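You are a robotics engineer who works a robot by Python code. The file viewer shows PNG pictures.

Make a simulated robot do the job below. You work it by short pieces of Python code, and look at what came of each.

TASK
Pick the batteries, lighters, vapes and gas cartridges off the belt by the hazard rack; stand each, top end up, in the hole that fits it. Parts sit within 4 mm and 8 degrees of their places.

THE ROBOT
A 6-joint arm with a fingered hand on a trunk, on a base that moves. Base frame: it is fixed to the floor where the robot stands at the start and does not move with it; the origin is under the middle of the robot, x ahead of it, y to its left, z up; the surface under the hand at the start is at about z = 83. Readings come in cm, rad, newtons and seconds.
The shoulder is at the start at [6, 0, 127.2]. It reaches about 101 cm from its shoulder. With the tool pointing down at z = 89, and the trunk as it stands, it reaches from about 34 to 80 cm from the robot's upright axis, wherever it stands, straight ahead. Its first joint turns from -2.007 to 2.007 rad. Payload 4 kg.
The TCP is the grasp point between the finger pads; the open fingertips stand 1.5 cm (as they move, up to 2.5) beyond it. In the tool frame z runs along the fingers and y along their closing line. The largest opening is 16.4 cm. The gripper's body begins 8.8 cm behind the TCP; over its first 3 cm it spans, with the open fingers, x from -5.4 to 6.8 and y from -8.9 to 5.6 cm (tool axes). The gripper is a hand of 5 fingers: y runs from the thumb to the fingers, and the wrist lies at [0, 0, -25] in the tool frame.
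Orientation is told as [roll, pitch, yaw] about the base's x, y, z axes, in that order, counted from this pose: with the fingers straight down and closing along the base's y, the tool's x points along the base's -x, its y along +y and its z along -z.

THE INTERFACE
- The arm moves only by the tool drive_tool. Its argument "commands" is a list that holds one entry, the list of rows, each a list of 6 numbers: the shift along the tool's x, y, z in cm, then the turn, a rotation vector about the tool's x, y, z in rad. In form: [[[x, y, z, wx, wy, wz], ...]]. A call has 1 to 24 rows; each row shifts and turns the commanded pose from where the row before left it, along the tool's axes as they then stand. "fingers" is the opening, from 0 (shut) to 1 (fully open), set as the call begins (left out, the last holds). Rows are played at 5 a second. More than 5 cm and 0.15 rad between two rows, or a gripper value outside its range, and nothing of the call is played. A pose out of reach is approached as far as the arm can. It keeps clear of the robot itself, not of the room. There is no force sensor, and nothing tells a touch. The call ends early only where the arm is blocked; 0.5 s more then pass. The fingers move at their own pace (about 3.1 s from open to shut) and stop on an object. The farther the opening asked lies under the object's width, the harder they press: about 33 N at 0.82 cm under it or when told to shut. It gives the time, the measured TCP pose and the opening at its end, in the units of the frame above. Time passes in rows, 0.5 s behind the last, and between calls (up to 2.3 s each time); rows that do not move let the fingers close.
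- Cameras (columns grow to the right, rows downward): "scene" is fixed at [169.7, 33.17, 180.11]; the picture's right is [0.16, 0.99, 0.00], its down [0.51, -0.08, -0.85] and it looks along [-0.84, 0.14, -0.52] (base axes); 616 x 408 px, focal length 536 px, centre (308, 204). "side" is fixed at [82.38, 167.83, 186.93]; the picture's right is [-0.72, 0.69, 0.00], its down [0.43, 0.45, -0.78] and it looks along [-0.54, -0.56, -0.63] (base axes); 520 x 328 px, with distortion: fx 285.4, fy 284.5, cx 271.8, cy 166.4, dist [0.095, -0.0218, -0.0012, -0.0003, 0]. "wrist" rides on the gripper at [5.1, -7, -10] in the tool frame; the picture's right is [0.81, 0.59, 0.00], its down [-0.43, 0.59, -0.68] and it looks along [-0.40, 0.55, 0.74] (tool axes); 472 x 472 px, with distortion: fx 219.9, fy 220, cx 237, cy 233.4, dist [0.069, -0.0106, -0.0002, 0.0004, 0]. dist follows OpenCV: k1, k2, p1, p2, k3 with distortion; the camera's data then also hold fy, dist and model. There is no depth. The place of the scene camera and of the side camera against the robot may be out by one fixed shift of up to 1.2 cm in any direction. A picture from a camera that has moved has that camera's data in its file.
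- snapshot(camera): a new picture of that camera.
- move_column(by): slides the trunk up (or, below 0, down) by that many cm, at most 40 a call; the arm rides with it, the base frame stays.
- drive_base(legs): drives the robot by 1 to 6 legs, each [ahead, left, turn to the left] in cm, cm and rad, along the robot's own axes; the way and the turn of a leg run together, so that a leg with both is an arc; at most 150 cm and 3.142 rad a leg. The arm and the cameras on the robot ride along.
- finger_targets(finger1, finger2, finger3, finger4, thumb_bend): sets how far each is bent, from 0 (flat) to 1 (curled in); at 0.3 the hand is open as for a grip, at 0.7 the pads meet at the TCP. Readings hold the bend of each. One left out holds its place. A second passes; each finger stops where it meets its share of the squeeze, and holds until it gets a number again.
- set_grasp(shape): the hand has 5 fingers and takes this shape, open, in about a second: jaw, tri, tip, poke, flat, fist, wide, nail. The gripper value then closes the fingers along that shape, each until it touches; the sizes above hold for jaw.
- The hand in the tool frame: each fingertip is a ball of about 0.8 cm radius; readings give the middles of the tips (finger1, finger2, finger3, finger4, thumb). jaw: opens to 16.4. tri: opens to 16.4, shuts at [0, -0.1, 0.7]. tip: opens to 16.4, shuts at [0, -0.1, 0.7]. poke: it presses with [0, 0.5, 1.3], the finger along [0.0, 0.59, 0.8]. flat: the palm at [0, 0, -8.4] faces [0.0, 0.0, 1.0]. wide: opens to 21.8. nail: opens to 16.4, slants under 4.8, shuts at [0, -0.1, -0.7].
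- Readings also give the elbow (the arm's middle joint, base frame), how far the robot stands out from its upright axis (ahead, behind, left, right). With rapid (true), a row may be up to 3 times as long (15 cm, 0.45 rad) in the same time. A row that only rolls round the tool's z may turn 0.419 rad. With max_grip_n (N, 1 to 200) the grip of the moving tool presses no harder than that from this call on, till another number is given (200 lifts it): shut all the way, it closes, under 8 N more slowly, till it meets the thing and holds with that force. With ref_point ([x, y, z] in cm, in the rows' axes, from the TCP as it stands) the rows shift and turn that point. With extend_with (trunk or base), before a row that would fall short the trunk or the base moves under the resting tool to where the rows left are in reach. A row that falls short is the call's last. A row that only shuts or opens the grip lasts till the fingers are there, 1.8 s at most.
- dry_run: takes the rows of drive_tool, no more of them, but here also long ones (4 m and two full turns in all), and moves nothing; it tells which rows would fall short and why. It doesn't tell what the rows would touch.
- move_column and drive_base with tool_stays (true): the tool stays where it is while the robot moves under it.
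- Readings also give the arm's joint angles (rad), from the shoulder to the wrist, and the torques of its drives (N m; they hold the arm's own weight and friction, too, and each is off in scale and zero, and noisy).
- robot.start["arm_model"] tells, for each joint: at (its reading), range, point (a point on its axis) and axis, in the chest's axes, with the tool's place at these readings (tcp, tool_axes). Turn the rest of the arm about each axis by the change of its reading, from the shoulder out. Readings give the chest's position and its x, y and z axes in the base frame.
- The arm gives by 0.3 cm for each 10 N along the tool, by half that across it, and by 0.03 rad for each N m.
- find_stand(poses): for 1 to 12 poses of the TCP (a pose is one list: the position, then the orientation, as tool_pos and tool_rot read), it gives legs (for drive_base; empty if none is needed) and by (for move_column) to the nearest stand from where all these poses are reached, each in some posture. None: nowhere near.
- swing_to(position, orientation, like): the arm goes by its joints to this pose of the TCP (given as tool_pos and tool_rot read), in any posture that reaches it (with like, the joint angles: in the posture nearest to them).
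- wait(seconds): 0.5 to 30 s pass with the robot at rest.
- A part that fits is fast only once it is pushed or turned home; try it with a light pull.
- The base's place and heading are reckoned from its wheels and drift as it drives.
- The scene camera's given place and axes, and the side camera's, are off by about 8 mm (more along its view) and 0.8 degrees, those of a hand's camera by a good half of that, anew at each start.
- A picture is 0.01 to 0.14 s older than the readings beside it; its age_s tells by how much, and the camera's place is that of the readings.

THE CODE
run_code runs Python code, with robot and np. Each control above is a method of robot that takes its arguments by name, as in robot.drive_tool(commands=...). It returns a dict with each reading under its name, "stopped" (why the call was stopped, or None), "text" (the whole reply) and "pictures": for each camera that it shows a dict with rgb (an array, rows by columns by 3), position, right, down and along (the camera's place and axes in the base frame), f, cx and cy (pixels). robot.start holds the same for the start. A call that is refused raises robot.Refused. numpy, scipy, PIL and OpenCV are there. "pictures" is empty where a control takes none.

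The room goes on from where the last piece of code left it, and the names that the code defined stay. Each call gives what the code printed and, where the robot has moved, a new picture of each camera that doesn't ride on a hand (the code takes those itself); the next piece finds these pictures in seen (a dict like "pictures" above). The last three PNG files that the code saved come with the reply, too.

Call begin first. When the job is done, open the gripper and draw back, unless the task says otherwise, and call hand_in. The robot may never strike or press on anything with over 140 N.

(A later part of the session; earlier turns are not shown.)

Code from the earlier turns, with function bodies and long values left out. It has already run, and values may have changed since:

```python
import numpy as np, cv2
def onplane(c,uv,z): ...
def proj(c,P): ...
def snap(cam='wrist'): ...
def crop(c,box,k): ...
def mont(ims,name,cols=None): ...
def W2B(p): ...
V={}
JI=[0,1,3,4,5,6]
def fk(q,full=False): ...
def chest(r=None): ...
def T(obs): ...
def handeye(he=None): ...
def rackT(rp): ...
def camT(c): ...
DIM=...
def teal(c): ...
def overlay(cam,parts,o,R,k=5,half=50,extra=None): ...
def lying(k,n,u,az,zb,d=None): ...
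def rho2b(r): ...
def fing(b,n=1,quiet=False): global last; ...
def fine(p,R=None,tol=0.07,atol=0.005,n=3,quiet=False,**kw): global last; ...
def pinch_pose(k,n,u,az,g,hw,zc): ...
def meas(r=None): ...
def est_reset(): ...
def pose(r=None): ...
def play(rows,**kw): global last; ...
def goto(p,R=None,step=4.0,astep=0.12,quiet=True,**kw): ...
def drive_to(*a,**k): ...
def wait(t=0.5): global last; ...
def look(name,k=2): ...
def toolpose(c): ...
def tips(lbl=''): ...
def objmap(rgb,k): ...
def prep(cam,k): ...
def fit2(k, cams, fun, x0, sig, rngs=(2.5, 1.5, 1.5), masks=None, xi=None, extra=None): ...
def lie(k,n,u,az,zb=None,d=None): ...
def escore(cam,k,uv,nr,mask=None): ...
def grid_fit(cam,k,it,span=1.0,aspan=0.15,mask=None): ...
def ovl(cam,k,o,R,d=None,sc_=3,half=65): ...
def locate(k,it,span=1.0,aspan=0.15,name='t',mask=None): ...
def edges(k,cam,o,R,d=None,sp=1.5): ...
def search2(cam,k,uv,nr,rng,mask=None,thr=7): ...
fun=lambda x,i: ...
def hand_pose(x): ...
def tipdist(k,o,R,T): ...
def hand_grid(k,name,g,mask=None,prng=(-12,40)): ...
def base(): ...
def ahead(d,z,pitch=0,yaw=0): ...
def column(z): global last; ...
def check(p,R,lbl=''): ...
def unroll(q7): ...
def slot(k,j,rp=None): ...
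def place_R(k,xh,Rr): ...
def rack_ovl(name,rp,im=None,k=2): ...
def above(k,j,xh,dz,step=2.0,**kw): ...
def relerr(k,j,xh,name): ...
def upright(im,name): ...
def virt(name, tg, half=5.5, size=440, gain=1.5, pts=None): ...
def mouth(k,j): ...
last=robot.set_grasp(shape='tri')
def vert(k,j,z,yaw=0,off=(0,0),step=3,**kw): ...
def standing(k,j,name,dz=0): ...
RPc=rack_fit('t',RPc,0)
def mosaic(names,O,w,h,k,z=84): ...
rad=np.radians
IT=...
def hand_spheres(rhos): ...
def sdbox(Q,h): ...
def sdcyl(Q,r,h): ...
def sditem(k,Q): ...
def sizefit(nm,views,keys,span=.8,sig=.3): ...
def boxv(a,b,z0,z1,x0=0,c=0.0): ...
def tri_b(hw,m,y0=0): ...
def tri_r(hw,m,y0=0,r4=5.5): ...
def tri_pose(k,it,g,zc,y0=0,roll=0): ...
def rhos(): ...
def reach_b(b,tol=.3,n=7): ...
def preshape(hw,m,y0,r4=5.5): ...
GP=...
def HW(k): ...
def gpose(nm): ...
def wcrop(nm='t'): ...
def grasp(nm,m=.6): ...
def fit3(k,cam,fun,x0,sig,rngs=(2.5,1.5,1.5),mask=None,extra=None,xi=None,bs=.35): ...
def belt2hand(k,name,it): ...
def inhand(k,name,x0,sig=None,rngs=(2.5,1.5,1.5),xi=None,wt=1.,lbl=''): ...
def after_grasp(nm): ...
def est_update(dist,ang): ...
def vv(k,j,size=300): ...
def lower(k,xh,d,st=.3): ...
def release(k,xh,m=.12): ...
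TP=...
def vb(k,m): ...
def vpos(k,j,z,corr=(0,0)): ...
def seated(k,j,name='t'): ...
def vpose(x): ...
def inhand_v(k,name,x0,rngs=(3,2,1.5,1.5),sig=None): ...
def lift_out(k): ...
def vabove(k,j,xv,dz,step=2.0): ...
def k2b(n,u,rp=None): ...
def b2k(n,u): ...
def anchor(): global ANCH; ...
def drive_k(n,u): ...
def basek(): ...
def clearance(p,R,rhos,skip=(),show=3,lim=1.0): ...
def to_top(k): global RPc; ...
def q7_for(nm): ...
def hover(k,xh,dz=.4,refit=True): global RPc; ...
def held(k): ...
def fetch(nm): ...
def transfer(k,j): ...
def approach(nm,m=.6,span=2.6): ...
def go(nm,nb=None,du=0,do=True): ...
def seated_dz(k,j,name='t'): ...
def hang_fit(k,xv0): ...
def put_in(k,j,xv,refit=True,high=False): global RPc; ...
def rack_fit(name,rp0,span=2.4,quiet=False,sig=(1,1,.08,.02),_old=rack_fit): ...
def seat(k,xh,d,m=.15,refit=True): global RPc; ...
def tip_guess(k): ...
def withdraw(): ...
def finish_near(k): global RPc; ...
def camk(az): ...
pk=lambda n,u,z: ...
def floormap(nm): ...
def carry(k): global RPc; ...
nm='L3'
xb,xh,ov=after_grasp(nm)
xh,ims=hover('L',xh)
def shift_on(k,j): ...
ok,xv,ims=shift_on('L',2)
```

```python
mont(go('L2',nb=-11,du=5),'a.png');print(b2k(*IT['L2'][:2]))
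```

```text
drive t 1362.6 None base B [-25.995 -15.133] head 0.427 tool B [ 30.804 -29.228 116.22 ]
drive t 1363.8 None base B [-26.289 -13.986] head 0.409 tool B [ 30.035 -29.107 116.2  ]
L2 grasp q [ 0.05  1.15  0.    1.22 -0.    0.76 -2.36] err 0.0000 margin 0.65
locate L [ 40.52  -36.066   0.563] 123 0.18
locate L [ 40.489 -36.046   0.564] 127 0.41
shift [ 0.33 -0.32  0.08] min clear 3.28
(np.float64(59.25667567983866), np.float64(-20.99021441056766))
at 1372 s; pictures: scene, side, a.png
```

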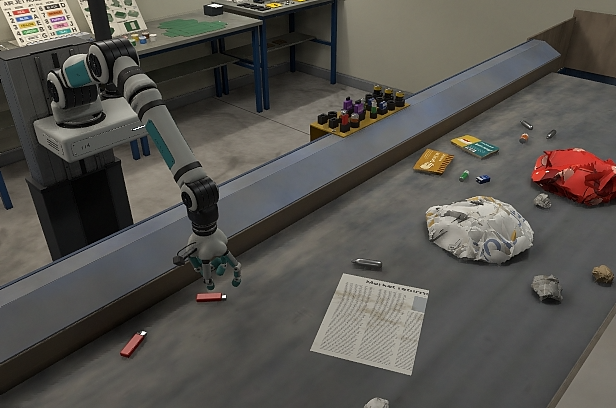

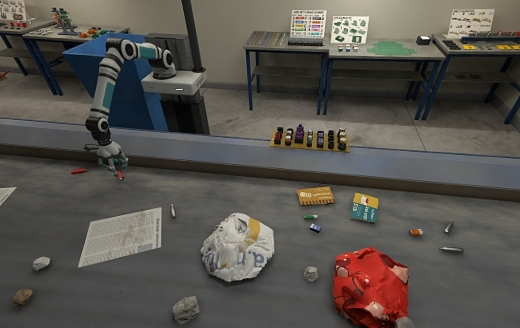

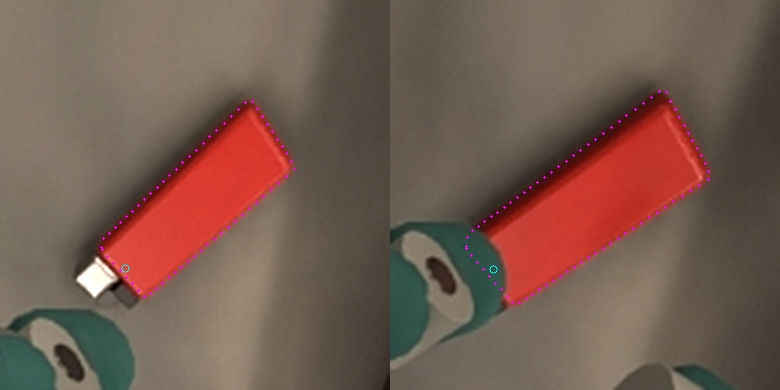

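```python
xh,ims,ok=fetch('L2');mont(ims[1:],'a.png')
```

```text
locate L [ 40.48  -36.1     0.568] 141 0.33
fing t 1376.6 None rho [-2.16  2.12  2.18  6.37  1.67] z [-4.72  0.81  0.81  0.68  0.71] [1.0, 0.63, 0.63, 0.43, 0.66]
 t 1377.2 rho [-2.16  2.12  2.18  6.37  1.74] z [-4.72  0.81  0.81  0.68  0.74] tq [0.63, -21.74, -0.36, -5.69, -0.35, 0.3, -0.14]
 t 1379.0 rho [-2.16  2.13  2.13  6.37  1.65] z [-4.72  0.89  0.79  0.68  0.75] tq [-0.39, -23.58, -0.42, -6.83, -0.18, 0.11, -0.06]
locate L [ 40.406 -36.053   0.569] 145 0.20
onbelt [ 4.64 -0.02  1.04] [-0.1 -0.  -0. ]
inhand  [ 4.73 -0.22  1.12] deg [-2.2  1.7 -2.5] 145 0.22 b-0.06 tipd [0.57 0.68 0.46]
held width 2.15 (item 2.32)
drive t 1390.6 None base B [-3.867 62.685] head 0.405 tool B [ 77.963  40.24  113.97 ]
drive t 1393.8 None base B [-50.945  73.339] head 0.408 tool B [ 31.17   51.192 114.19 ]
 t 1393.8 rho [-2.16  2.13  2.13  6.37  1.65] z [-4.72  0.89  0.79  0.68  0.75] tq [0.2, -22.26, -0.43, -8.54, -0.11, -1.0, -0.17]
rack [38.241 68.785 96.773 -0.263] 270 0.09
rack [38.272 68.775 96.645 -0.268] 166 0.12
inhand upright [ 4.68 -0.24  1.17] deg [-3.4  0.5 -3. ] 150 0.11 b0.02 tipd [0.51 0.6  0.55]
ik  [ 0.01  1.02  0.    1.78 -0.05 -1.22 -1.49] err 0.0000 margin 0.20
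rack [38.237 68.875 96.716 -0.267] 34 0.13
rack [38.207 68.884 96.715 -0.267] 54 0.16
rack [38.139 68.885 96.721 -0.269] 59 0.10
inhand hover [ 4.69 -0.24  1.18] deg [-3.5  0.7 -2.9] 151 0.12 b0.02 tipd [0.51 0.6  0.55]
bottom vs mouth [ 0.   -0.01  0.39] lean deg [-0.1  0.1]
 t 1401.0 rho [-2.16  2.13  2.11  6.37  1.65] z [-4.72  0.89  0.78  0.68  0.75] tq [0.22, -21.35, -0.53, -5.55, -0.16, -2.14, -0.13]
max depth 2.3000000000000007 1.94
at 1401 s; pictures: scene, side, a.png
```

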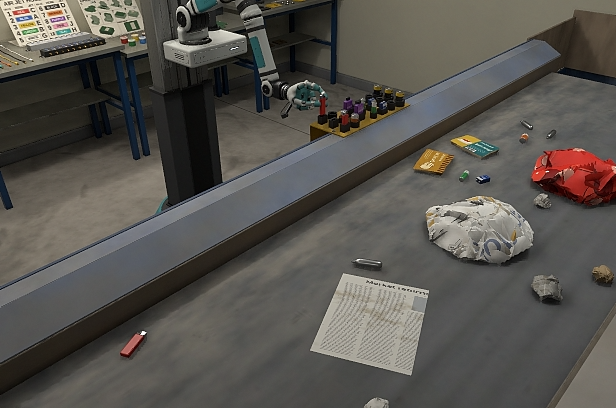

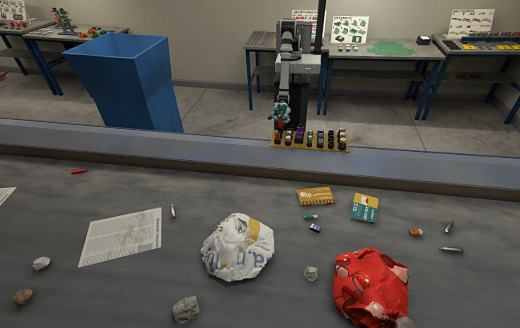

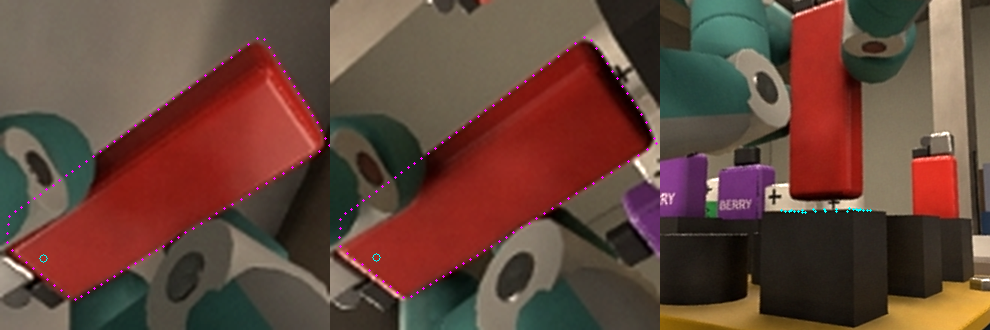

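```python
xh[5]*=.6
ok,ims=seat('L',xh,1.8,m=.2)
if ok:
    withdraw();ims=ims[1:]+[to_top('L')];ok,xv,im2=shift_on('L',1);ims+=im2
mont(ims,'a.png')
```

```text
rack [38.14  68.883 96.721 -0.269] 59 0.12
['0.0:0.60/0.00', '-0.5:2.89/0.14'] CONTACT
at 1403 s; pictures: scene, side, a.png
```

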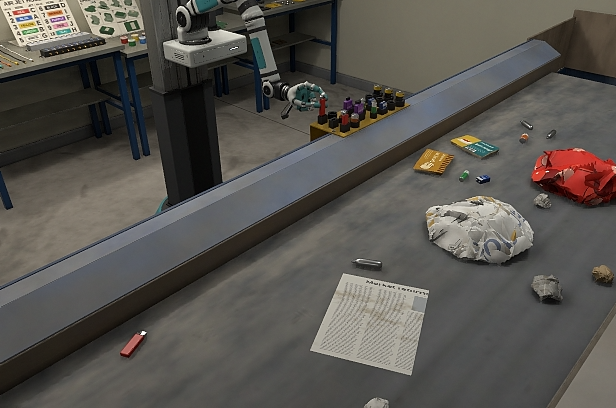

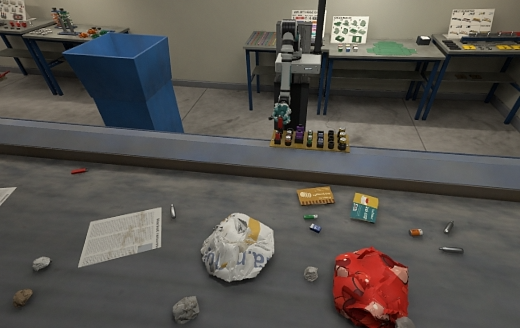

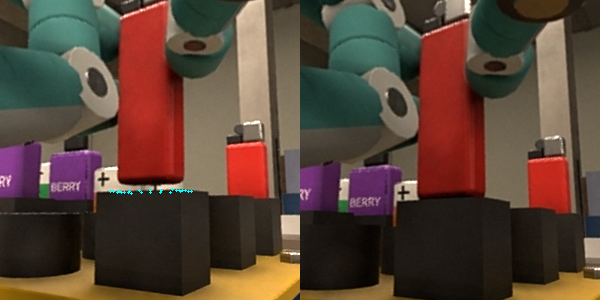

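```python
def wrench(t0,t1):
    q=np.array(last['joint angles']);p,R,J,P=fk(q,True);cp,cR=chest();pt=p+R@xh[:3];Jv=np.cross(J,(pt-P)/100)
    dt=(np.array(t1)-np.array(t0))[JI];w=1/np.array([.4,.6,.1,.25,.08,.03]);F=np.linalg.lstsq(Jv*w[:,None],-dt*w,rcond=None)[0];return rackT(RPc)[1].T@cR@F
tc=last['joint torques'];V['c0']=V['t']
above('L',0,xh,.6,step=.3);above('L',0,xh,.4,step=.3);print('force on hand (n,u,z)',wrench(last['joint torques'],tc),tc,last['joint torques']);tips();look('t')
for wt,sg in ((1,None),(0,[.5,.5,.8,.15,.2,.08]),(3,[.5,.5,.8,.15,.2,.08])): x_,ov=inhand('L','t',xh,sig=sg,wt=wt)
mont([ovl(camT(V['t']),'L',*hand_pose(xh),sc_=5,half=65),virt('c0',slot('L',0)[0],half=3,size=650,gain=2.5)],'a.png')
```

```text
force on hand (n,u,z) [-6.568 -1.719 12.007] [-1.4, -16.11, -0.27, -2.99, -0.44, 0.83, -0.11] [-0.26, -21.36, -0.41, -5.55, -0.08, -2.07, -0.18]
 t 1405.0 rho [-2.16  2.19  2.18  6.37  1.65] z [-4.72  0.97  0.79  0.68  0.75] tq [-0.26, -21.36, -0.41, -5.55, -0.08, -2.07, -0.18]
inhand  [ 4.62 -0.27  1.19] deg [-4.1  0.3 -2.5] 153 0.11 b0.10 tipd [0.62 0.56 0.56]
inhand  [ 4.62 -0.29  1.17] deg [-4.3  0.1 -2.7] 153 0.11 b0.09 tipd [0.62 0.55 0.56]
inhand  [ 4.62 -0.24  1.24] deg [-3.8  0.8 -2.8] 153 0.13 b0.16 tipd [0.6  0.56 0.57]
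at 1405 s; pictures: scene, side, a.png
```

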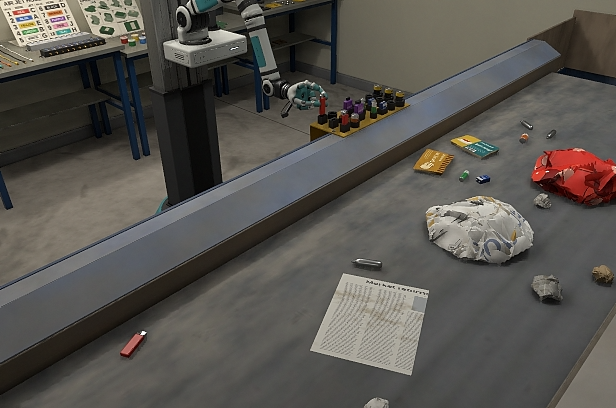

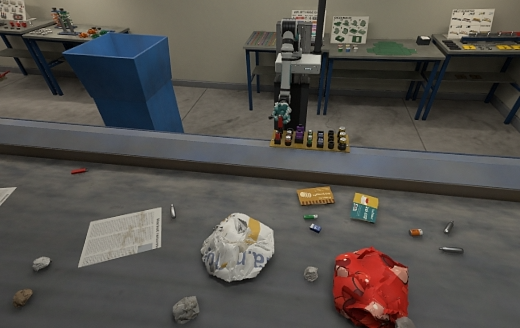

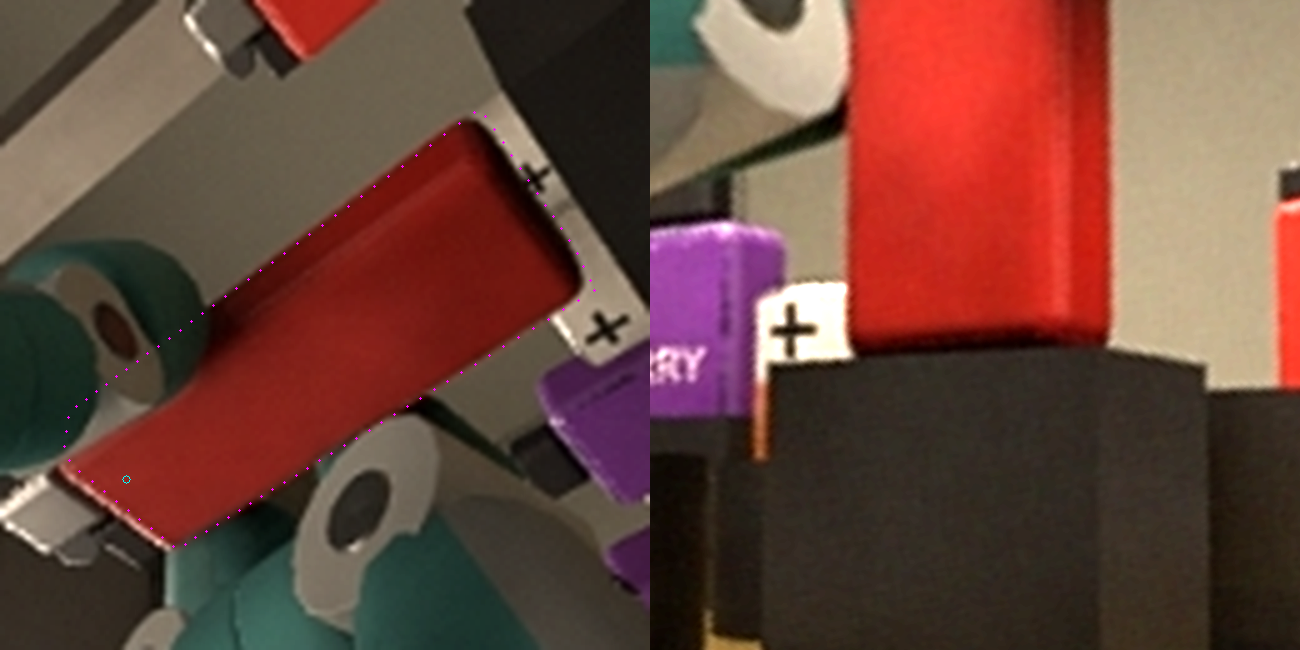

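```python
def probe(k,xh,zs):
    above(k,0,xh,.3,step=.3);t0=last['joint torques']
    for dz in zs:
        above(k,0,xh,dz,step=.2);F=wrench(t0,last['joint torques']);print(dz,F.round(1),end=' | ')
        if last['joint torques'][5]-t0[5]>.7: print('CONTACT');above(k,0,xh,.3,step=.3);return False
    print();return True
xs=xh.copy();xs[:3]=np.array([4.62,-.27,1.19])+.27*np.array([-.05,.51,.86]);xs[3]=rad(-2);xs[4]=rad(3.5);xh=xs
ok=probe('L',xh,[.1,-.05,-.2,-.35,-.5,-.8]);mont([vv('L',0)],'a.png')
```

```text
0.1 [-0.8  0.   0.4] | -0.05 [-3.8 -0.3  4.9] | CONTACT
at 1407 s; pictures: scene, side, a.png
```

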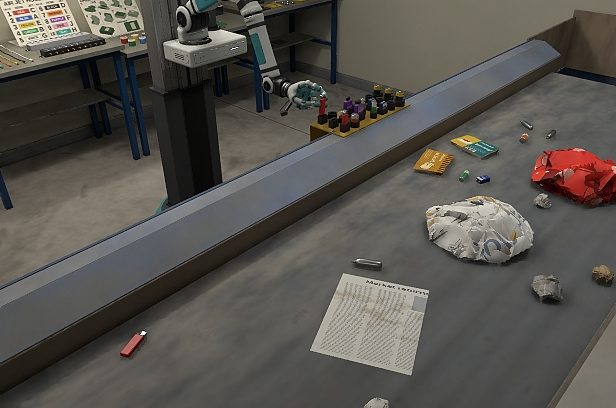

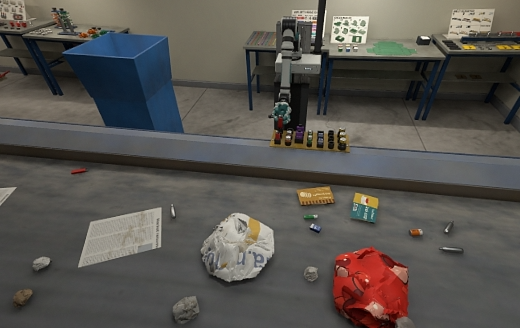

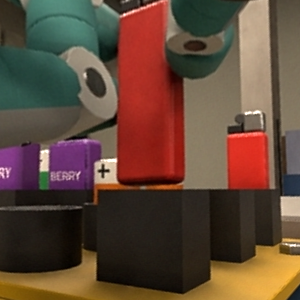

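```python
xb0=np.array([4.62,-.27,1.19]);rv=np.array([-.05,.51,.86])
for s_ in (-.27,.55):
    xh=xs.copy();xh[:3]=xb0+s_*rv;xh[3]=rad(-4 if s_<0 else 0);xh[4]=rad(-1 if s_<0 else 7);print('offset',s_)
    above('L',0,xh,.5,step=.3);ok=probe('L',xh,[.1,-.05,-.2,-.35,-.5,-.8])
    if ok: break
mont([vv('L',0)],'a.png')
```

```text
offset -0.27
0.1 [ 0.9  0.2 -0.6] | -0.05 [-0.6 -0.   0.5] | -0.2 [-1.4 -0.1  2.8] | -0.35 [ 0.6 -0.6 -0.2] | -0.5 [ 0.4 -0.  -0.3] | -0.8 [-0.3 -0.2  0.3] |
at 1413 s; pictures: scene, side, a.png
```

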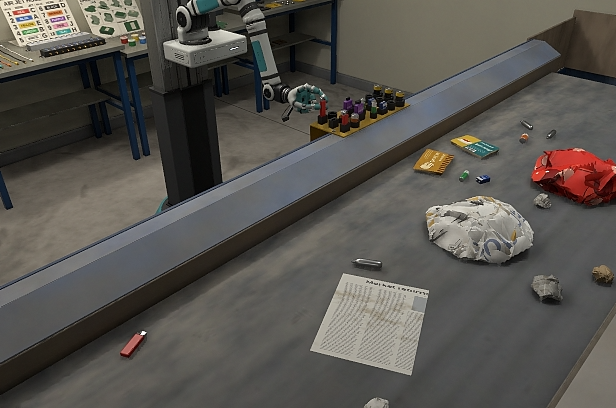

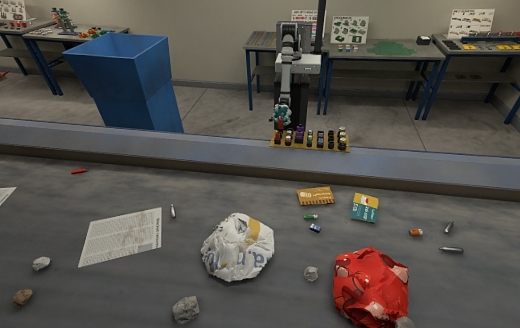

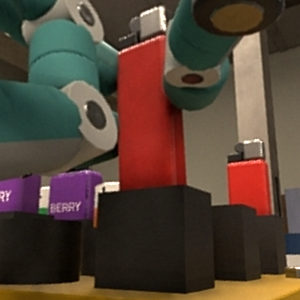

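```python
t0=last['joint torques']
for dz in (-1.1,-1.45,-1.8): above('L',0,xh,dz,step=.2);print(dz,round(last['joint torques'][5]-t0[5],2),end=' ')
assert last['joint torques'][5]-t0[5]<.7
xr=xh.copy();xr[1]=0.03;xr[3]=0;release('L',xr,.2);wait(.6);ims=[vv('L',0)]
withdraw();ims.append(to_top('L'));mont(ims,'a.png')
```

```text
-1.1 0.03 -1.45 0.02 -1.8 -0.12 fing t 1417.0 None rho [-2.16  2.85  2.78  6.37  2.26] z [-4.72  0.68  0.68  0.68  0.63] [1.0, 0.6, 0.6, 0.43, 0.63]
drive t 1426.7 None base B [-23.074  66.242] head 0.399 tool B [ 57.13  43.88 115.97]
rack [38.673 68.469 96.567 -0.271] 216 0.12
rack [38.526 68.682 96.804 -0.267] 151 0.14
at 1436 s; pictures: scene, side, a.png
```

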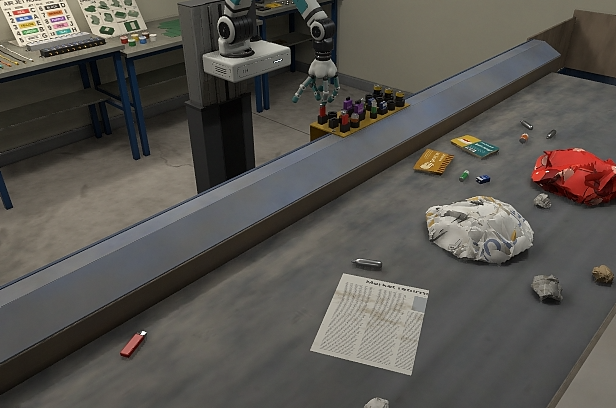

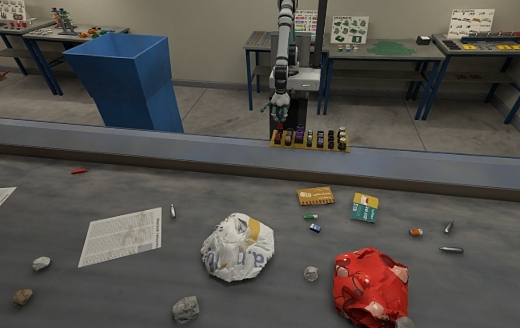

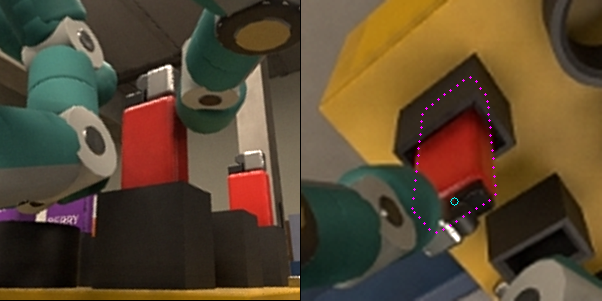

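```python
ok,xv,ims=shift_on('L',1)
if ok: ims=ims[-1:]+go('L1',nb=-9,du=16)
mont(ims,'a.png')
```

```text
fing t 1439.5 None rho [-2.16  1.55  1.66 11.57  1.09] z [-4.72  0.83  0.72 -1.01  0.71] [1.0, 0.66, 0.65, 0.09, 0.69]
 t 1442.4 rho [-2.16  1.55  1.58 11.57  1.09] z [-4.72  0.83  0.74 -1.01  0.71] tq [0.12, -14.77, -0.45, -6.97, -0.15, 0.08, -0.08]
vhand bottom [0.02 0.11 5.99] deg [-0.2 -0.3 -0.4] 58 0.16 tipd [0.62 0.67 0.6 ]
guess [ 0.   -0.05  6.02  0.03  0.    0.  ]
rack [38.444 68.655 96.65  -0.264] 163 0.16
vhand bottom [0.03 0.09 5.99] deg [ 0.2 -0.3  0.2] 54 0.13 tipd [0.62 0.64 0.62]
lower ['0.0:0.25/0.00', '-0.3:-0.05/0.00', '-0.6:0.13/0.00', '-1.1:0.19/0.00', '-1.8:0.23/0.00', '-2.4:0.61/0.00', '-3.1:0.46/0.00']
rack [38.675 68.48  96.733 -0.272] 186 0.13
drive t 1464.2 None base B [-30.006 -27.828] head 0.383 tool B [ 25.973 -43.453 116.08 ]
drive t 1465.2 None base B [-28.471 -26.668] head 0.393 tool B [ 27.369 -42.324 116.18 ]
L1 grasp q [ 0.23  1.11  0.    1.31 -0.    0.71  2.49] err 0.0001 margin 0.51
locate L [ 33.745 -59.839   1.719] 122 0.14
locate L [ 33.79  -60.001   1.728] 130 0.36
shift [ 1.08 -0.01 -0.  ] min clear 2.64
at 1478 s; pictures: scene, side, a.png
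```

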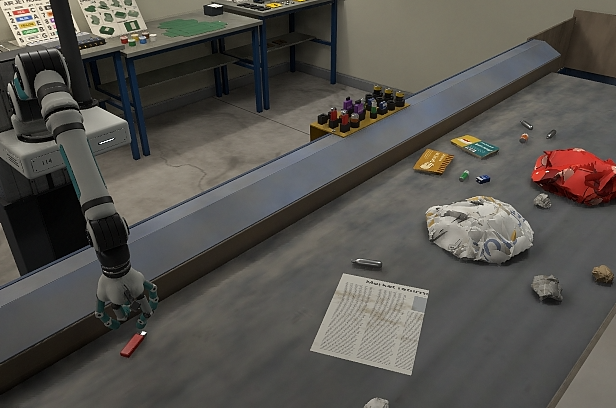

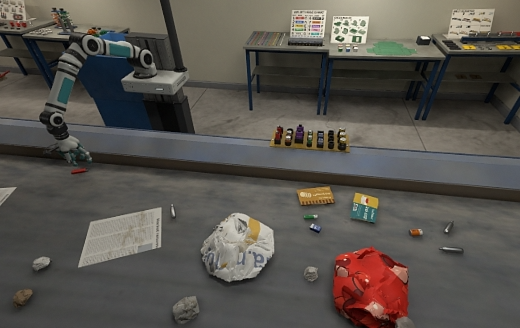

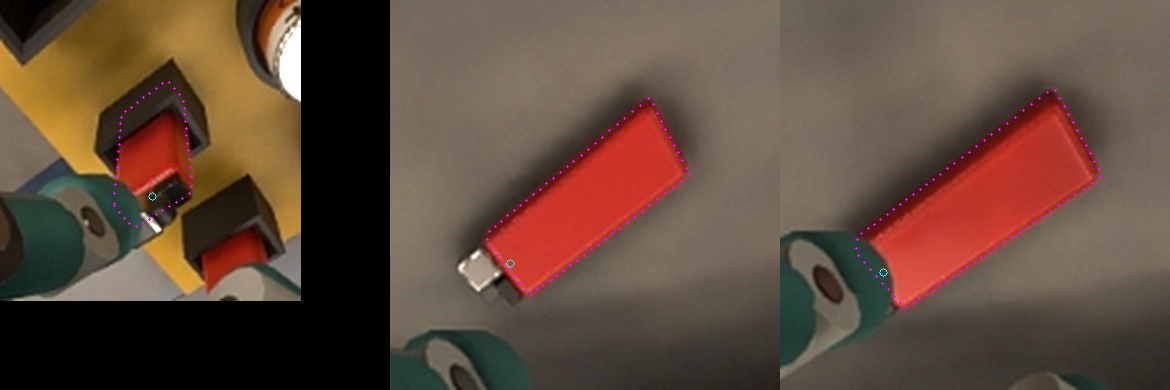

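```python
def probe(k,xh,zs):
    above(k,0,xh,.3,step=.3);t0=last['joint torques'];out=[]
    for dz in zs:
        above(k,0,xh,dz,step=.2);dt=last['joint torques'][5]-t0[5];out.append('%.2f:%.2f'%(dz,dt))
        if dt>.8: print('probe',out,'CONTACT');above(k,0,xh,.4,step=.3);return False
    print('probe',out);return True
def seat(k,xh,d,m=.15,refit=True,offs=(0,-.22,.22,-.42)):
    global RPc
    if refit:
        look('t');RPc=rack_fit('t',RPc,0,sig=(.12,.12,.04,.003))
    above(k,0,xh,.3,step=.3);look('t');ims=[virt('t',slot(k,0)[0]+[0,0,1.5],size=300,pts=mouth(k,0))]
    rv=xh[:3]-handeye()[0];rv/=np.linalg.norm(rv)
    zs=[z for z in (.05,-.1,-.25,-.45,-.7,-1.0,-1.35,-1.7,-2.05) if z>-d+.08]+[-d]
    for s_ in offs:
        x=xh.copy();x[:3]+=s_*rv;ok=probe(k,x,zs)
        if ok: break
    if ok:
        T=np.array(last['fingertips']);y0=(T[1:3,1].mean()+T[4,1])/2;b=tri_b(HW(k),m+.05,y0);fing(b,quiet=True);fing(b);wait(.6)
    ims.append(vv(k,0))
    return ok,ims
xh,ims,ok=fetch('L1');mont(ims[1:],'a.png')
```

```text
locate L [ 33.719 -60.008   1.727] 134 0.26
fing t 1482.9 None rho [-2.16  2.14  2.22  6.38  1.71] z [-4.72  0.81  0.79  0.57  0.78] [1.0, 0.63, 0.62, 0.43, 0.67]
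 t 1483.5 rho [-2.16  2.02  2.11  6.38  1.85] z [-4.72  0.82  0.89  0.57  0.72] tq [0.28, -22.53, -0.49, -6.47, -0.15, -0.29, -0.12]
 t 1485.4 rho [-2.16  2.02  2.18  6.38  1.84] z [-4.72  0.75  0.83  0.57  0.62] tq [0.67, -23.33, -0.38, -6.68, -0.15, 0.13, -0.13]
locate L [ 33.786 -59.884   1.752] 129 0.46
onbelt [ 4.47 -0.25  1.02] [-1.4 -0.  -0. ]
inhand  [ 4.47 -0.25  0.91] deg [-1.6  0.7 -1. ] 132 0.23 b-0.02 tipd [0.62 0.74 0.56]
held width 2.31 (item 2.32)
drive t 1500.7 None base B [-3.486 62.182] head 0.379 tool B [ 78.157  37.849 113.99 ]
drive t 1503.9 None base B [-49.858  73.832] head 0.385 tool B [ 31.922  50.207 113.94 ]
 t 1503.9 rho [-2.16  2.02  2.18  6.38  1.84] z [-4.72  0.75  0.83  0.57  0.62] tq [0.31, -22.28, -0.38, -8.56, -0.07, -1.03, -0.16]
rack [39.157 67.048 96.697 -0.286] 256 0.10
rack [39.138 66.993 96.512 -0.284] 155 0.15
inhand upright [ 4.54 -0.27  0.94] deg [-2.   0.7 -2.6] 147 0.12 b-0.07 tipd [0.61 0.71 0.58]
ik  [ 0.01  1.03  0.    1.76 -0.05 -1.21 -1.52] err 0.0001 margin 0.20
rack [39.216 66.973 96.567 -0.288] 37 0.14
rack [39.278 66.945 96.699 -0.288] 57 0.11
rack [39.309 66.903 96.756 -0.29 ] 59 0.10
inhand hover [ 4.52 -0.25  1.  ] deg [-3.  -0.7 -0.3] 145 0.11 b-0.05 tipd [0.54 0.59 0.67]
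bottom vs mouth [0.06 0.02 0.42] lean deg [1.3 1.1]
 t 1511.0 rho [-2.16  2.02  2.18  6.38  1.84] z [-4.72  0.75  0.83  0.57  0.62] tq [0.61, -21.84, -0.36, -5.28, -0.2, -2.06, -0.11]
max depth 2.1000000000000005 1.74
at 1511 s; pictures: scene, side, a.png
```

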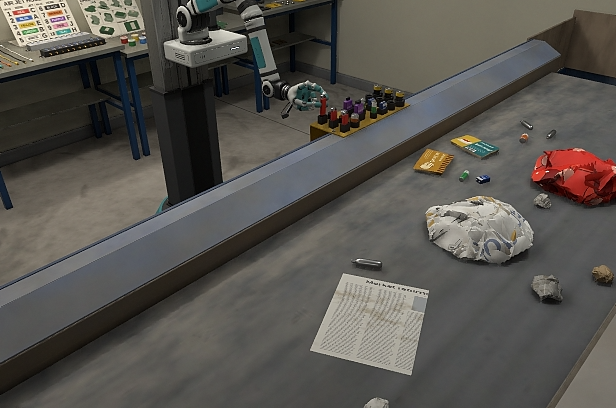

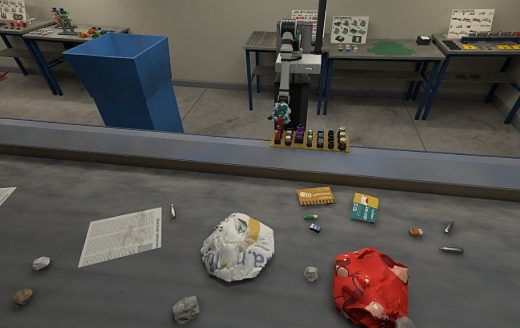

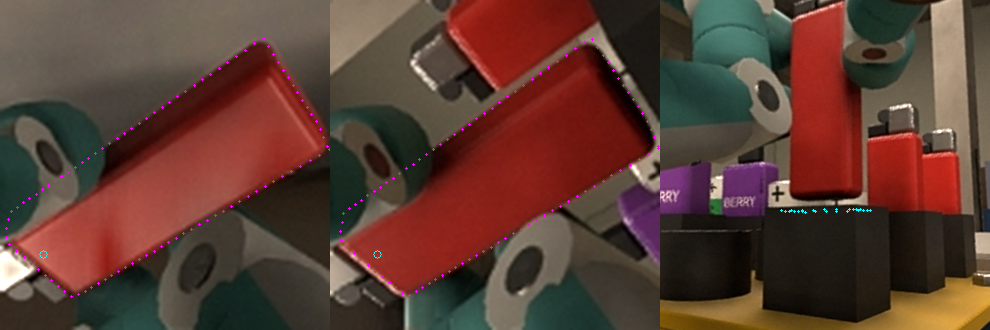

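```python
ok,ims=seat('L',xh,1.7,m=.2)
if ok: ims.append(finish_near('L'))
c=snap('scene');V['sc']=c;print(last['chest position'],basek())
mont(ims+[crop(c,(140,0,280,100),4)],'a.png')
```

```text
rack [39.31  66.899 96.756 -0.29 ] 60 0.13
probe ['0.05:-0.15', '-0.10:-0.15', '-0.25:-0.09', '-0.45:-0.13', '-0.70:-0.16', '-1.00:-0.15', '-1.35:-0.15', '-1.70:-0.10']
fing t 1519.3 None rho [-2.16  2.7   2.63  6.38  2.31] z [-4.72  0.54  0.73  0.57  0.67] [1.0, 0.61, 0.61, 0.43, 0.63]
rack [39.105 67.069 96.765 -0.284] 215 0.11
[-84.63, 27.28, 125.28] (np.float64(-55.951961766286956), np.float64(63.88764251895277))
at 1527 s; pictures: scene, side
```

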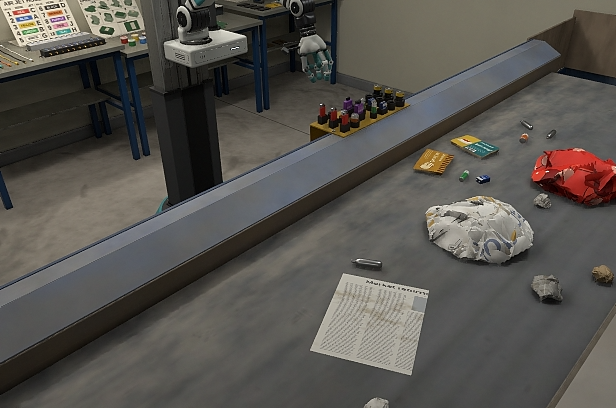

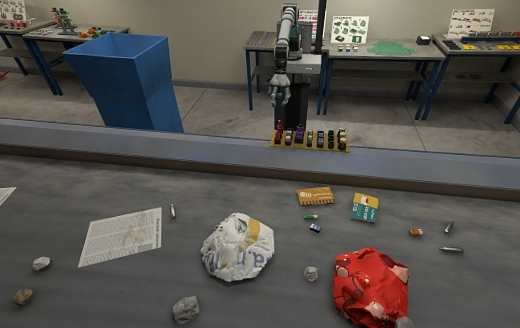

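```python
mont(ims+[crop(c,(140,0,280,100),4)],'chk1.png')
```

```text
at 1527 s; pictures: none, as the robot has not moved
```

View /workdir/runs/start0/chk1.png

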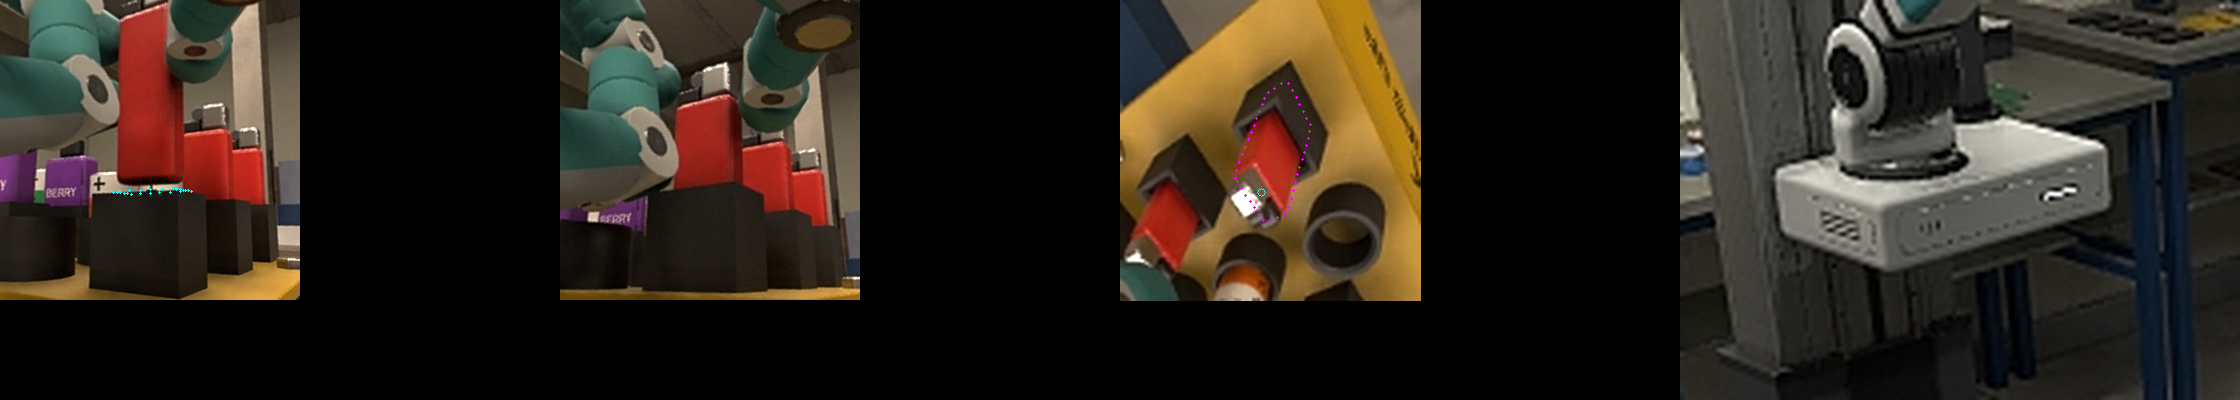

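```python
P=onplane(c,[(195.5,40.5),(191.75,51.75),(247,35),(164.25,41.75)],116);Q=W2B(P-P[0])+[5.9,0,0];print(Q.round(1))
for z in (107,108,109): print(z,proj(c,[P[1][0],P[1][1],z]))
# lower column: top corners of the dark part
fr=P[1]
for z in (90,95): print(z,(W2B(onplane(c,[(150,88),(166,96),(212,82)],z)-P[0])+[5.9,0,0]).round(1))
print(last['stands out'])
```

```text
[[  5.9   0.    0. ]
 [ 19.9 -12.7   0. ]
 [ 15.8  22.9   0. ]
 [ -2.9 -11.1   0. ]]
107 [[194.046  72.188]]
108 [[193.795  69.957]]
109 [[193.544  67.717]]
90 [[-20.7 -11.6 -26. ]
 [ -5.  -12.9 -26. ]
 [ -5.1  15.4 -26. ]]
95 [[ -7.7 -19.2 -21. ]
 [  7.2 -20.5 -21. ]
 [  7.1   6.2 -21. ]]
[87.9, 35.2, 31.0, 31.1]
at 1527 s; pictures: none, as the robot has not moved
```

```python
def go(nm,nb=None,du=0,do=True):
    anchor();n,u=b2k(*IT[nm][:2]);nb=min(-3,n-72) if nb is None else nb
    goto(*ahead(58,117))
    if basek()[0]<-30 and u+du<0: drive_k(-15,30)
    drive_k(min(nb,-10),u+du);drive_k(nb,u+du);print('base k',np.round(basek(),1))
    if do: return approach(nm)
print({k:np.round(b2k(*v[:2]),1) for k,v in (anchor() or IT).items()})
go('N3',nb=-8,do=False)
goto(*ahead(50,118));look('t');RPc=rack_fit('t',RPc,2.0);anchor()
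drive_k(5.3,b2k(*IT['N3'][:2])[1]);print(basek());q7_for('N3')
```

```text
{'G1': array([83.3, 18.5]), 'C3': array([ 79.5, 129.6]), 'G2': array([ 73.8, 144.5]), 'G3': array([ 85.9, 141.6]), 'A2': array([77.2, 85.3]), 'N3': array([83.8, 87.7])}
drive t 1532.1 None base B [ 0.561 84.603] head 0.384 tool B [ 55.962  68.16  117.08 ]
drive t 1533.6 None base B [ 2.667 83.673] head 0.382 tool B [ 58.21   67.462 116.96 ]
base k [-8.  87.5]
rack [39.147 66.787 96.683 -0.291] 283 0.11
drive t 1536.6 None base B [15.641 80.487] head 0.373 tool B [ 63.438  65.86  118.03 ]
(np.float64(5.186735413153528), np.float64(87.94485024348404))
N3 grasp q [-0.    1.46  0.    0.61 -0.    1.07  0.33] err 0.0000 margin 0.34
at 1537 s; pictures: scene, side
```

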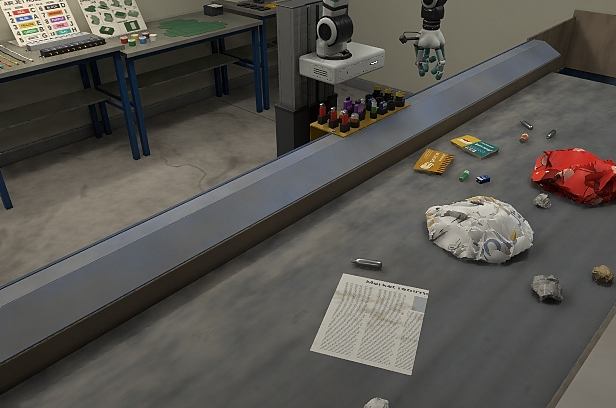

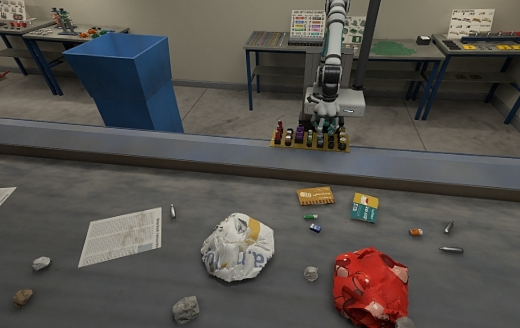

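```python
ims=approach('N3');x,ov=locate('A',IT['A2'],1.5,.15);IT['A2']=list(x);p,R=gpose('N3');print(clearance(p,R,rhos(),['N3']),last['chest position']);mont(ims+[ov],'a.png')
```

```text
N3 grasp q [-0.    1.46  0.    0.61 -0.    1.07  0.33] err 0.0000 margin 0.34
locate N [90.695 57.533 -2.236] 72 0.12
locate N [90.592 57.716 -2.232] 89 0.21
clear [('0.67', 'A2', 'f4')]
shift [-0.43 -0.99 -0.05] min clear 0.67
locate A [83.733 57.081  1.474] 98 0.33
clear [('0.77', 'A2', 'f4')]
0.7712984050202057 [-37.23, 73.06, 125.28]
at 1544 s; pictures: scene, side, a.png
```

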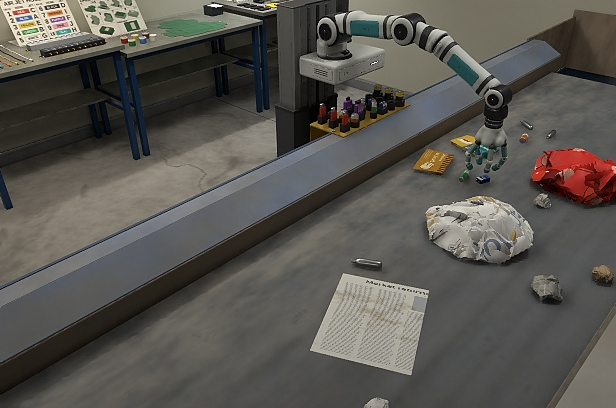

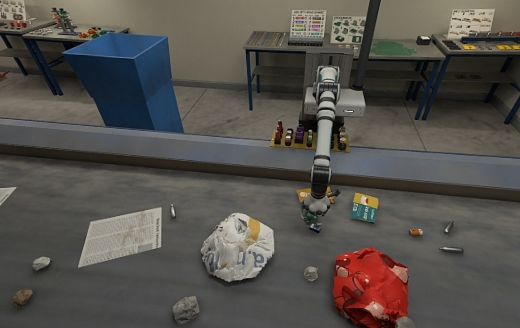

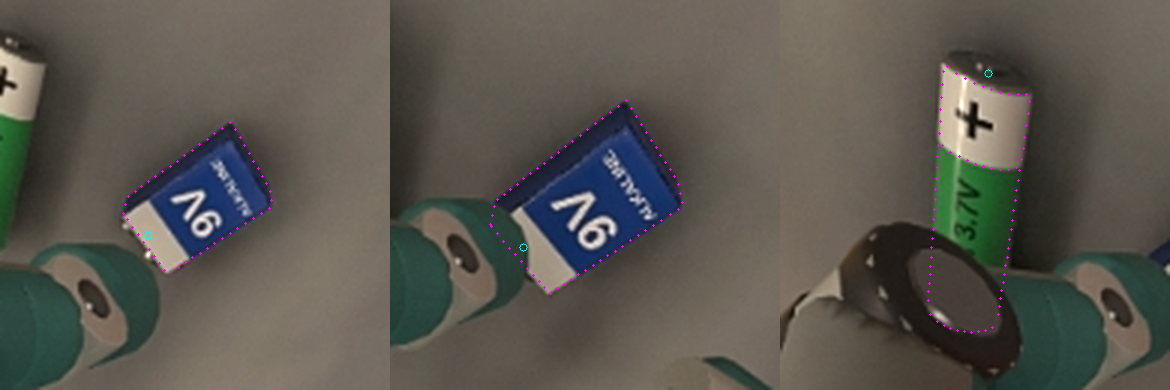

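```python
xh,ims,ok=fetch('N3');mont(ims[1:],'a.png')
```

```text
locate N [90.64  57.582 -2.225] 88 0.19
clear [('0.81', 'A2', 'f4')]
fing t 1548.4 None rho [-2.16  1.9   2.08  5.49  2.12] z [-4.72  0.95  0.9   0.54  0.67] [1.0, 0.63, 0.63, 0.47, 0.64]
 t 1549.0 rho [-2.16  1.82  1.84  5.53  2.34] z [-4.72  0.77  0.91  0.56  0.81] tq [-0.75, -23.12, -0.41, -5.75, 0.05, 0.47, -0.03]
 t 1551.1 rho [-2.16  1.82  2.16  5.53  2.08] z [-4.72  0.83  0.93  0.56  0.78] tq [0.43, -25.93, -0.39, -7.76, -0.14, 0.22, -0.13]
locate N [90.521 57.557 -2.206] 64 0.15
onbelt [ 2.68 -0.49  0.77] [-1.1 -0.  -0. ]
inhand  [ 2.61 -0.31  0.8 ] deg [-1.6 -3.1  0.3] 63 0.11 b-0.10 tipd [0.54 0.67 0.55]
held width 2.51 (item 2.60)
drive t 1556.4 None base B [ 3.558 83.965] head 0.373 tool B [ 72.69   62.112 114.05 ]
drive t 1562.8 None base B [ 3.039 83.063] head 0.363 tool B [ 84.325  58.566 114.05 ]
drive t 1566.0 None base B [-42.339  95.929] head 0.397 tool B [ 39.607  72.935 114.05 ]
 t 1566.0 rho [-2.16  1.82  2.04  5.53  2.08] z [-4.72  0.83  0.92  0.56  0.78] tq [0.27, -22.54, -0.48, -8.59, -0.11, -1.06, -0.15]
rack [39.022 66.545 96.697 -0.296] 219 0.14
rack [38.965 66.555 96.646 -0.293] 118 0.20
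inhand upright [ 2.54 -0.31  0.82] deg [-1.9 -1.9 -0.1] 56 0.12 b-0.11 tipd [0.53 0.61 0.55]
ik  [-0.01  1.12  0.    1.73  0.03 -1.31 -1.55] err 0.0000 margin 0.10
rack [39.001 66.612 96.647 -0.299] 39 0.22
rack [38.884 66.657 96.674 -0.299] 39 0.21
rack: few edges 0
inhand hover [ 2.59 -0.31  0.8 ] deg [-2.1 -2.7  0.3] 25 0.14 b-0.04 tipd [0.53 0.6  0.56]
bottom vs mouth [-0.02 -0.    0.35] lean deg [0.7 0.2]
 t 1573.9 rho [-2.16  1.82  2.04  5.53  2.08] z [-4.72  0.83  0.92  0.56  0.78] tq [-0.13, -22.68, -0.41, -5.02, -0.17, -2.28, -0.15]
max depth None 0.06
at 1574 s; pictures: scene, side, a.png
```

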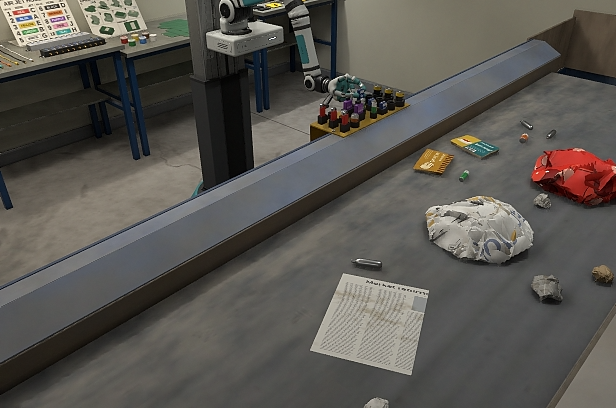

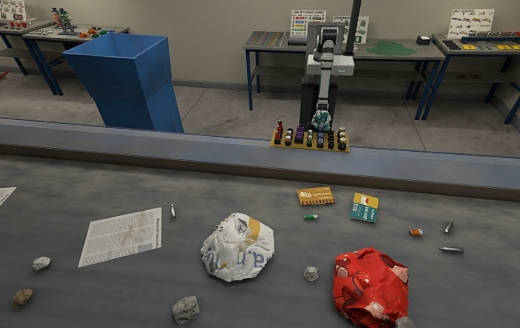

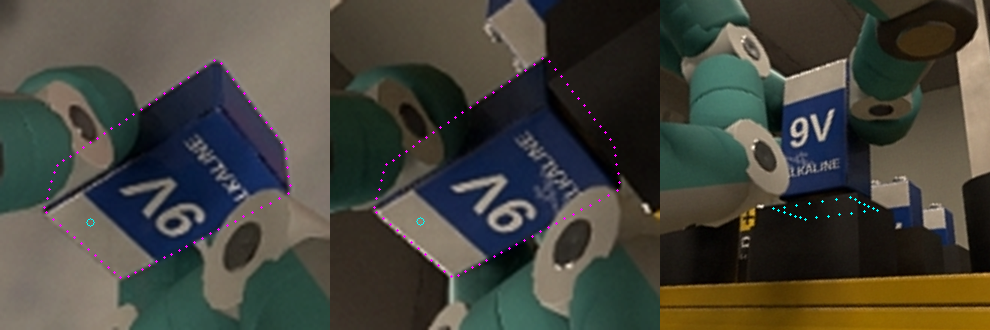

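```python
S_,Rr=slot('N',0)
for pit in (0,3,6):
    x=xh.copy();x[4]+=rad(pit);Rp=place_R('N',x,Rr)
    for d in (.3,.55): print(pit,d,end=' ');clearance(S_-[0,0,d]-Rp@x[:3],Rp,rhos(),show=3,lim=1)
mont([virt('t',S_+[0,0,-.5],half=3.5,size=560,gain=4,pts=mouth('N',0))],'a.png')
```

```text
0 0.3 clear [('0.17', 'sN0', 'f2'), ('0.96', 'sG0', 'f2')]
0 0.55 clear [('-0.03', 'sN0', 'f2'), ('0.96', 'sG0', 'f2')]
3 0.3 clear [('0.20', 'sN0', 'f2'), ('0.94', 'sG0', 'f2')]
3 0.55 clear [('0.01', 'sN0', 'f2'), ('0.94', 'sG0', 'f2')]
6 0.3 clear [('0.24', 'sN0', 'f2'), ('0.92', 'sG0', 'f2')]
6 0.55 clear [('0.05', 'sN0', 'f2'), ('0.92', 'sG0', 'f2')]
at 1574 s; pictures: a.png
```

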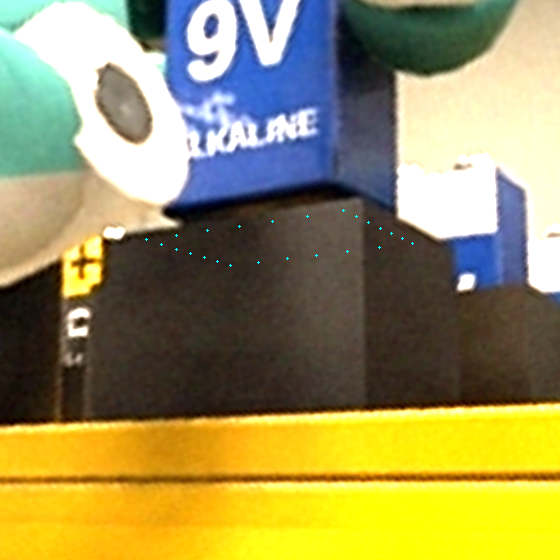

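```python
x=xh.copy();x[4]+=rad(1.5)
ok,ims=seat('N',x,.5,m=.08,refit=False);mont(ims,'a.png')
```

```text
probe ['0.05:-0.23', '-0.10:-0.13', '-0.25:-0.23', '-0.50:-0.24']
fing t 1579.2 None rho [-2.16  2.41  2.38  5.53  2.53] z [-4.72  0.69  0.68  0.56  0.64] [1.0, 0.62, 0.62, 0.47, 0.62]
at 1580 s; pictures: scene, side, a.png
```

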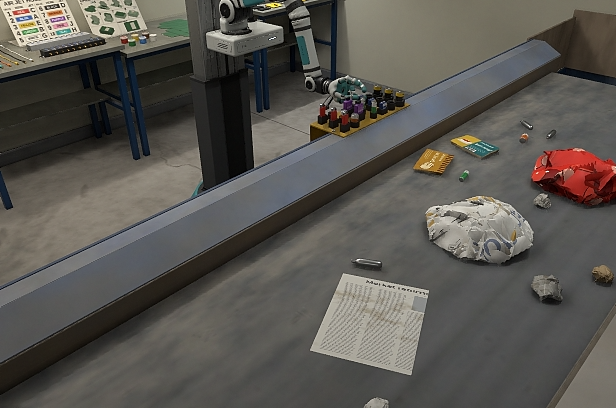

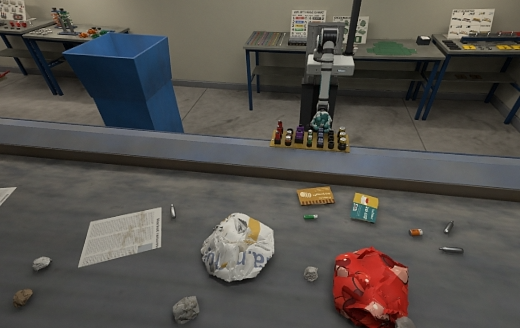

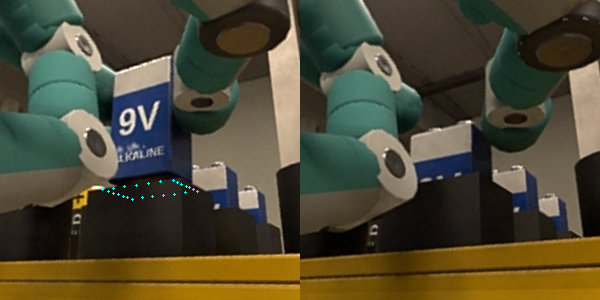

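```python
ims=[finish_near('N')];ims+=go('A2',nb=1,du=11);mont(ims,'a.png')
```

```text
rack [39.089 66.584 96.731 -0.294] 279 0.13
drive t 1593.4 None base B [ 3.095 90.967] head 0.366 tool B [ 58.634  73.488 116.83 ]
drive t 1595.1 None base B [13.711 88.26 ] head 0.364 tool B [ 69.297  71.099 116.86 ]
base k [ 1.2 95. ]
A2 grasp q [ 0.12  1.34  0.    0.85 -0.    0.96  2.82] err 0.0000 margin 0.18
locate A [83.916 56.282  1.484] 122 0.16
locate A [83.82  56.43   1.482] 126 0.24
shift [ 0.26 -0.5   0.01] min clear 19.49
at 1605 s; pictures: scene, side, a.png
```

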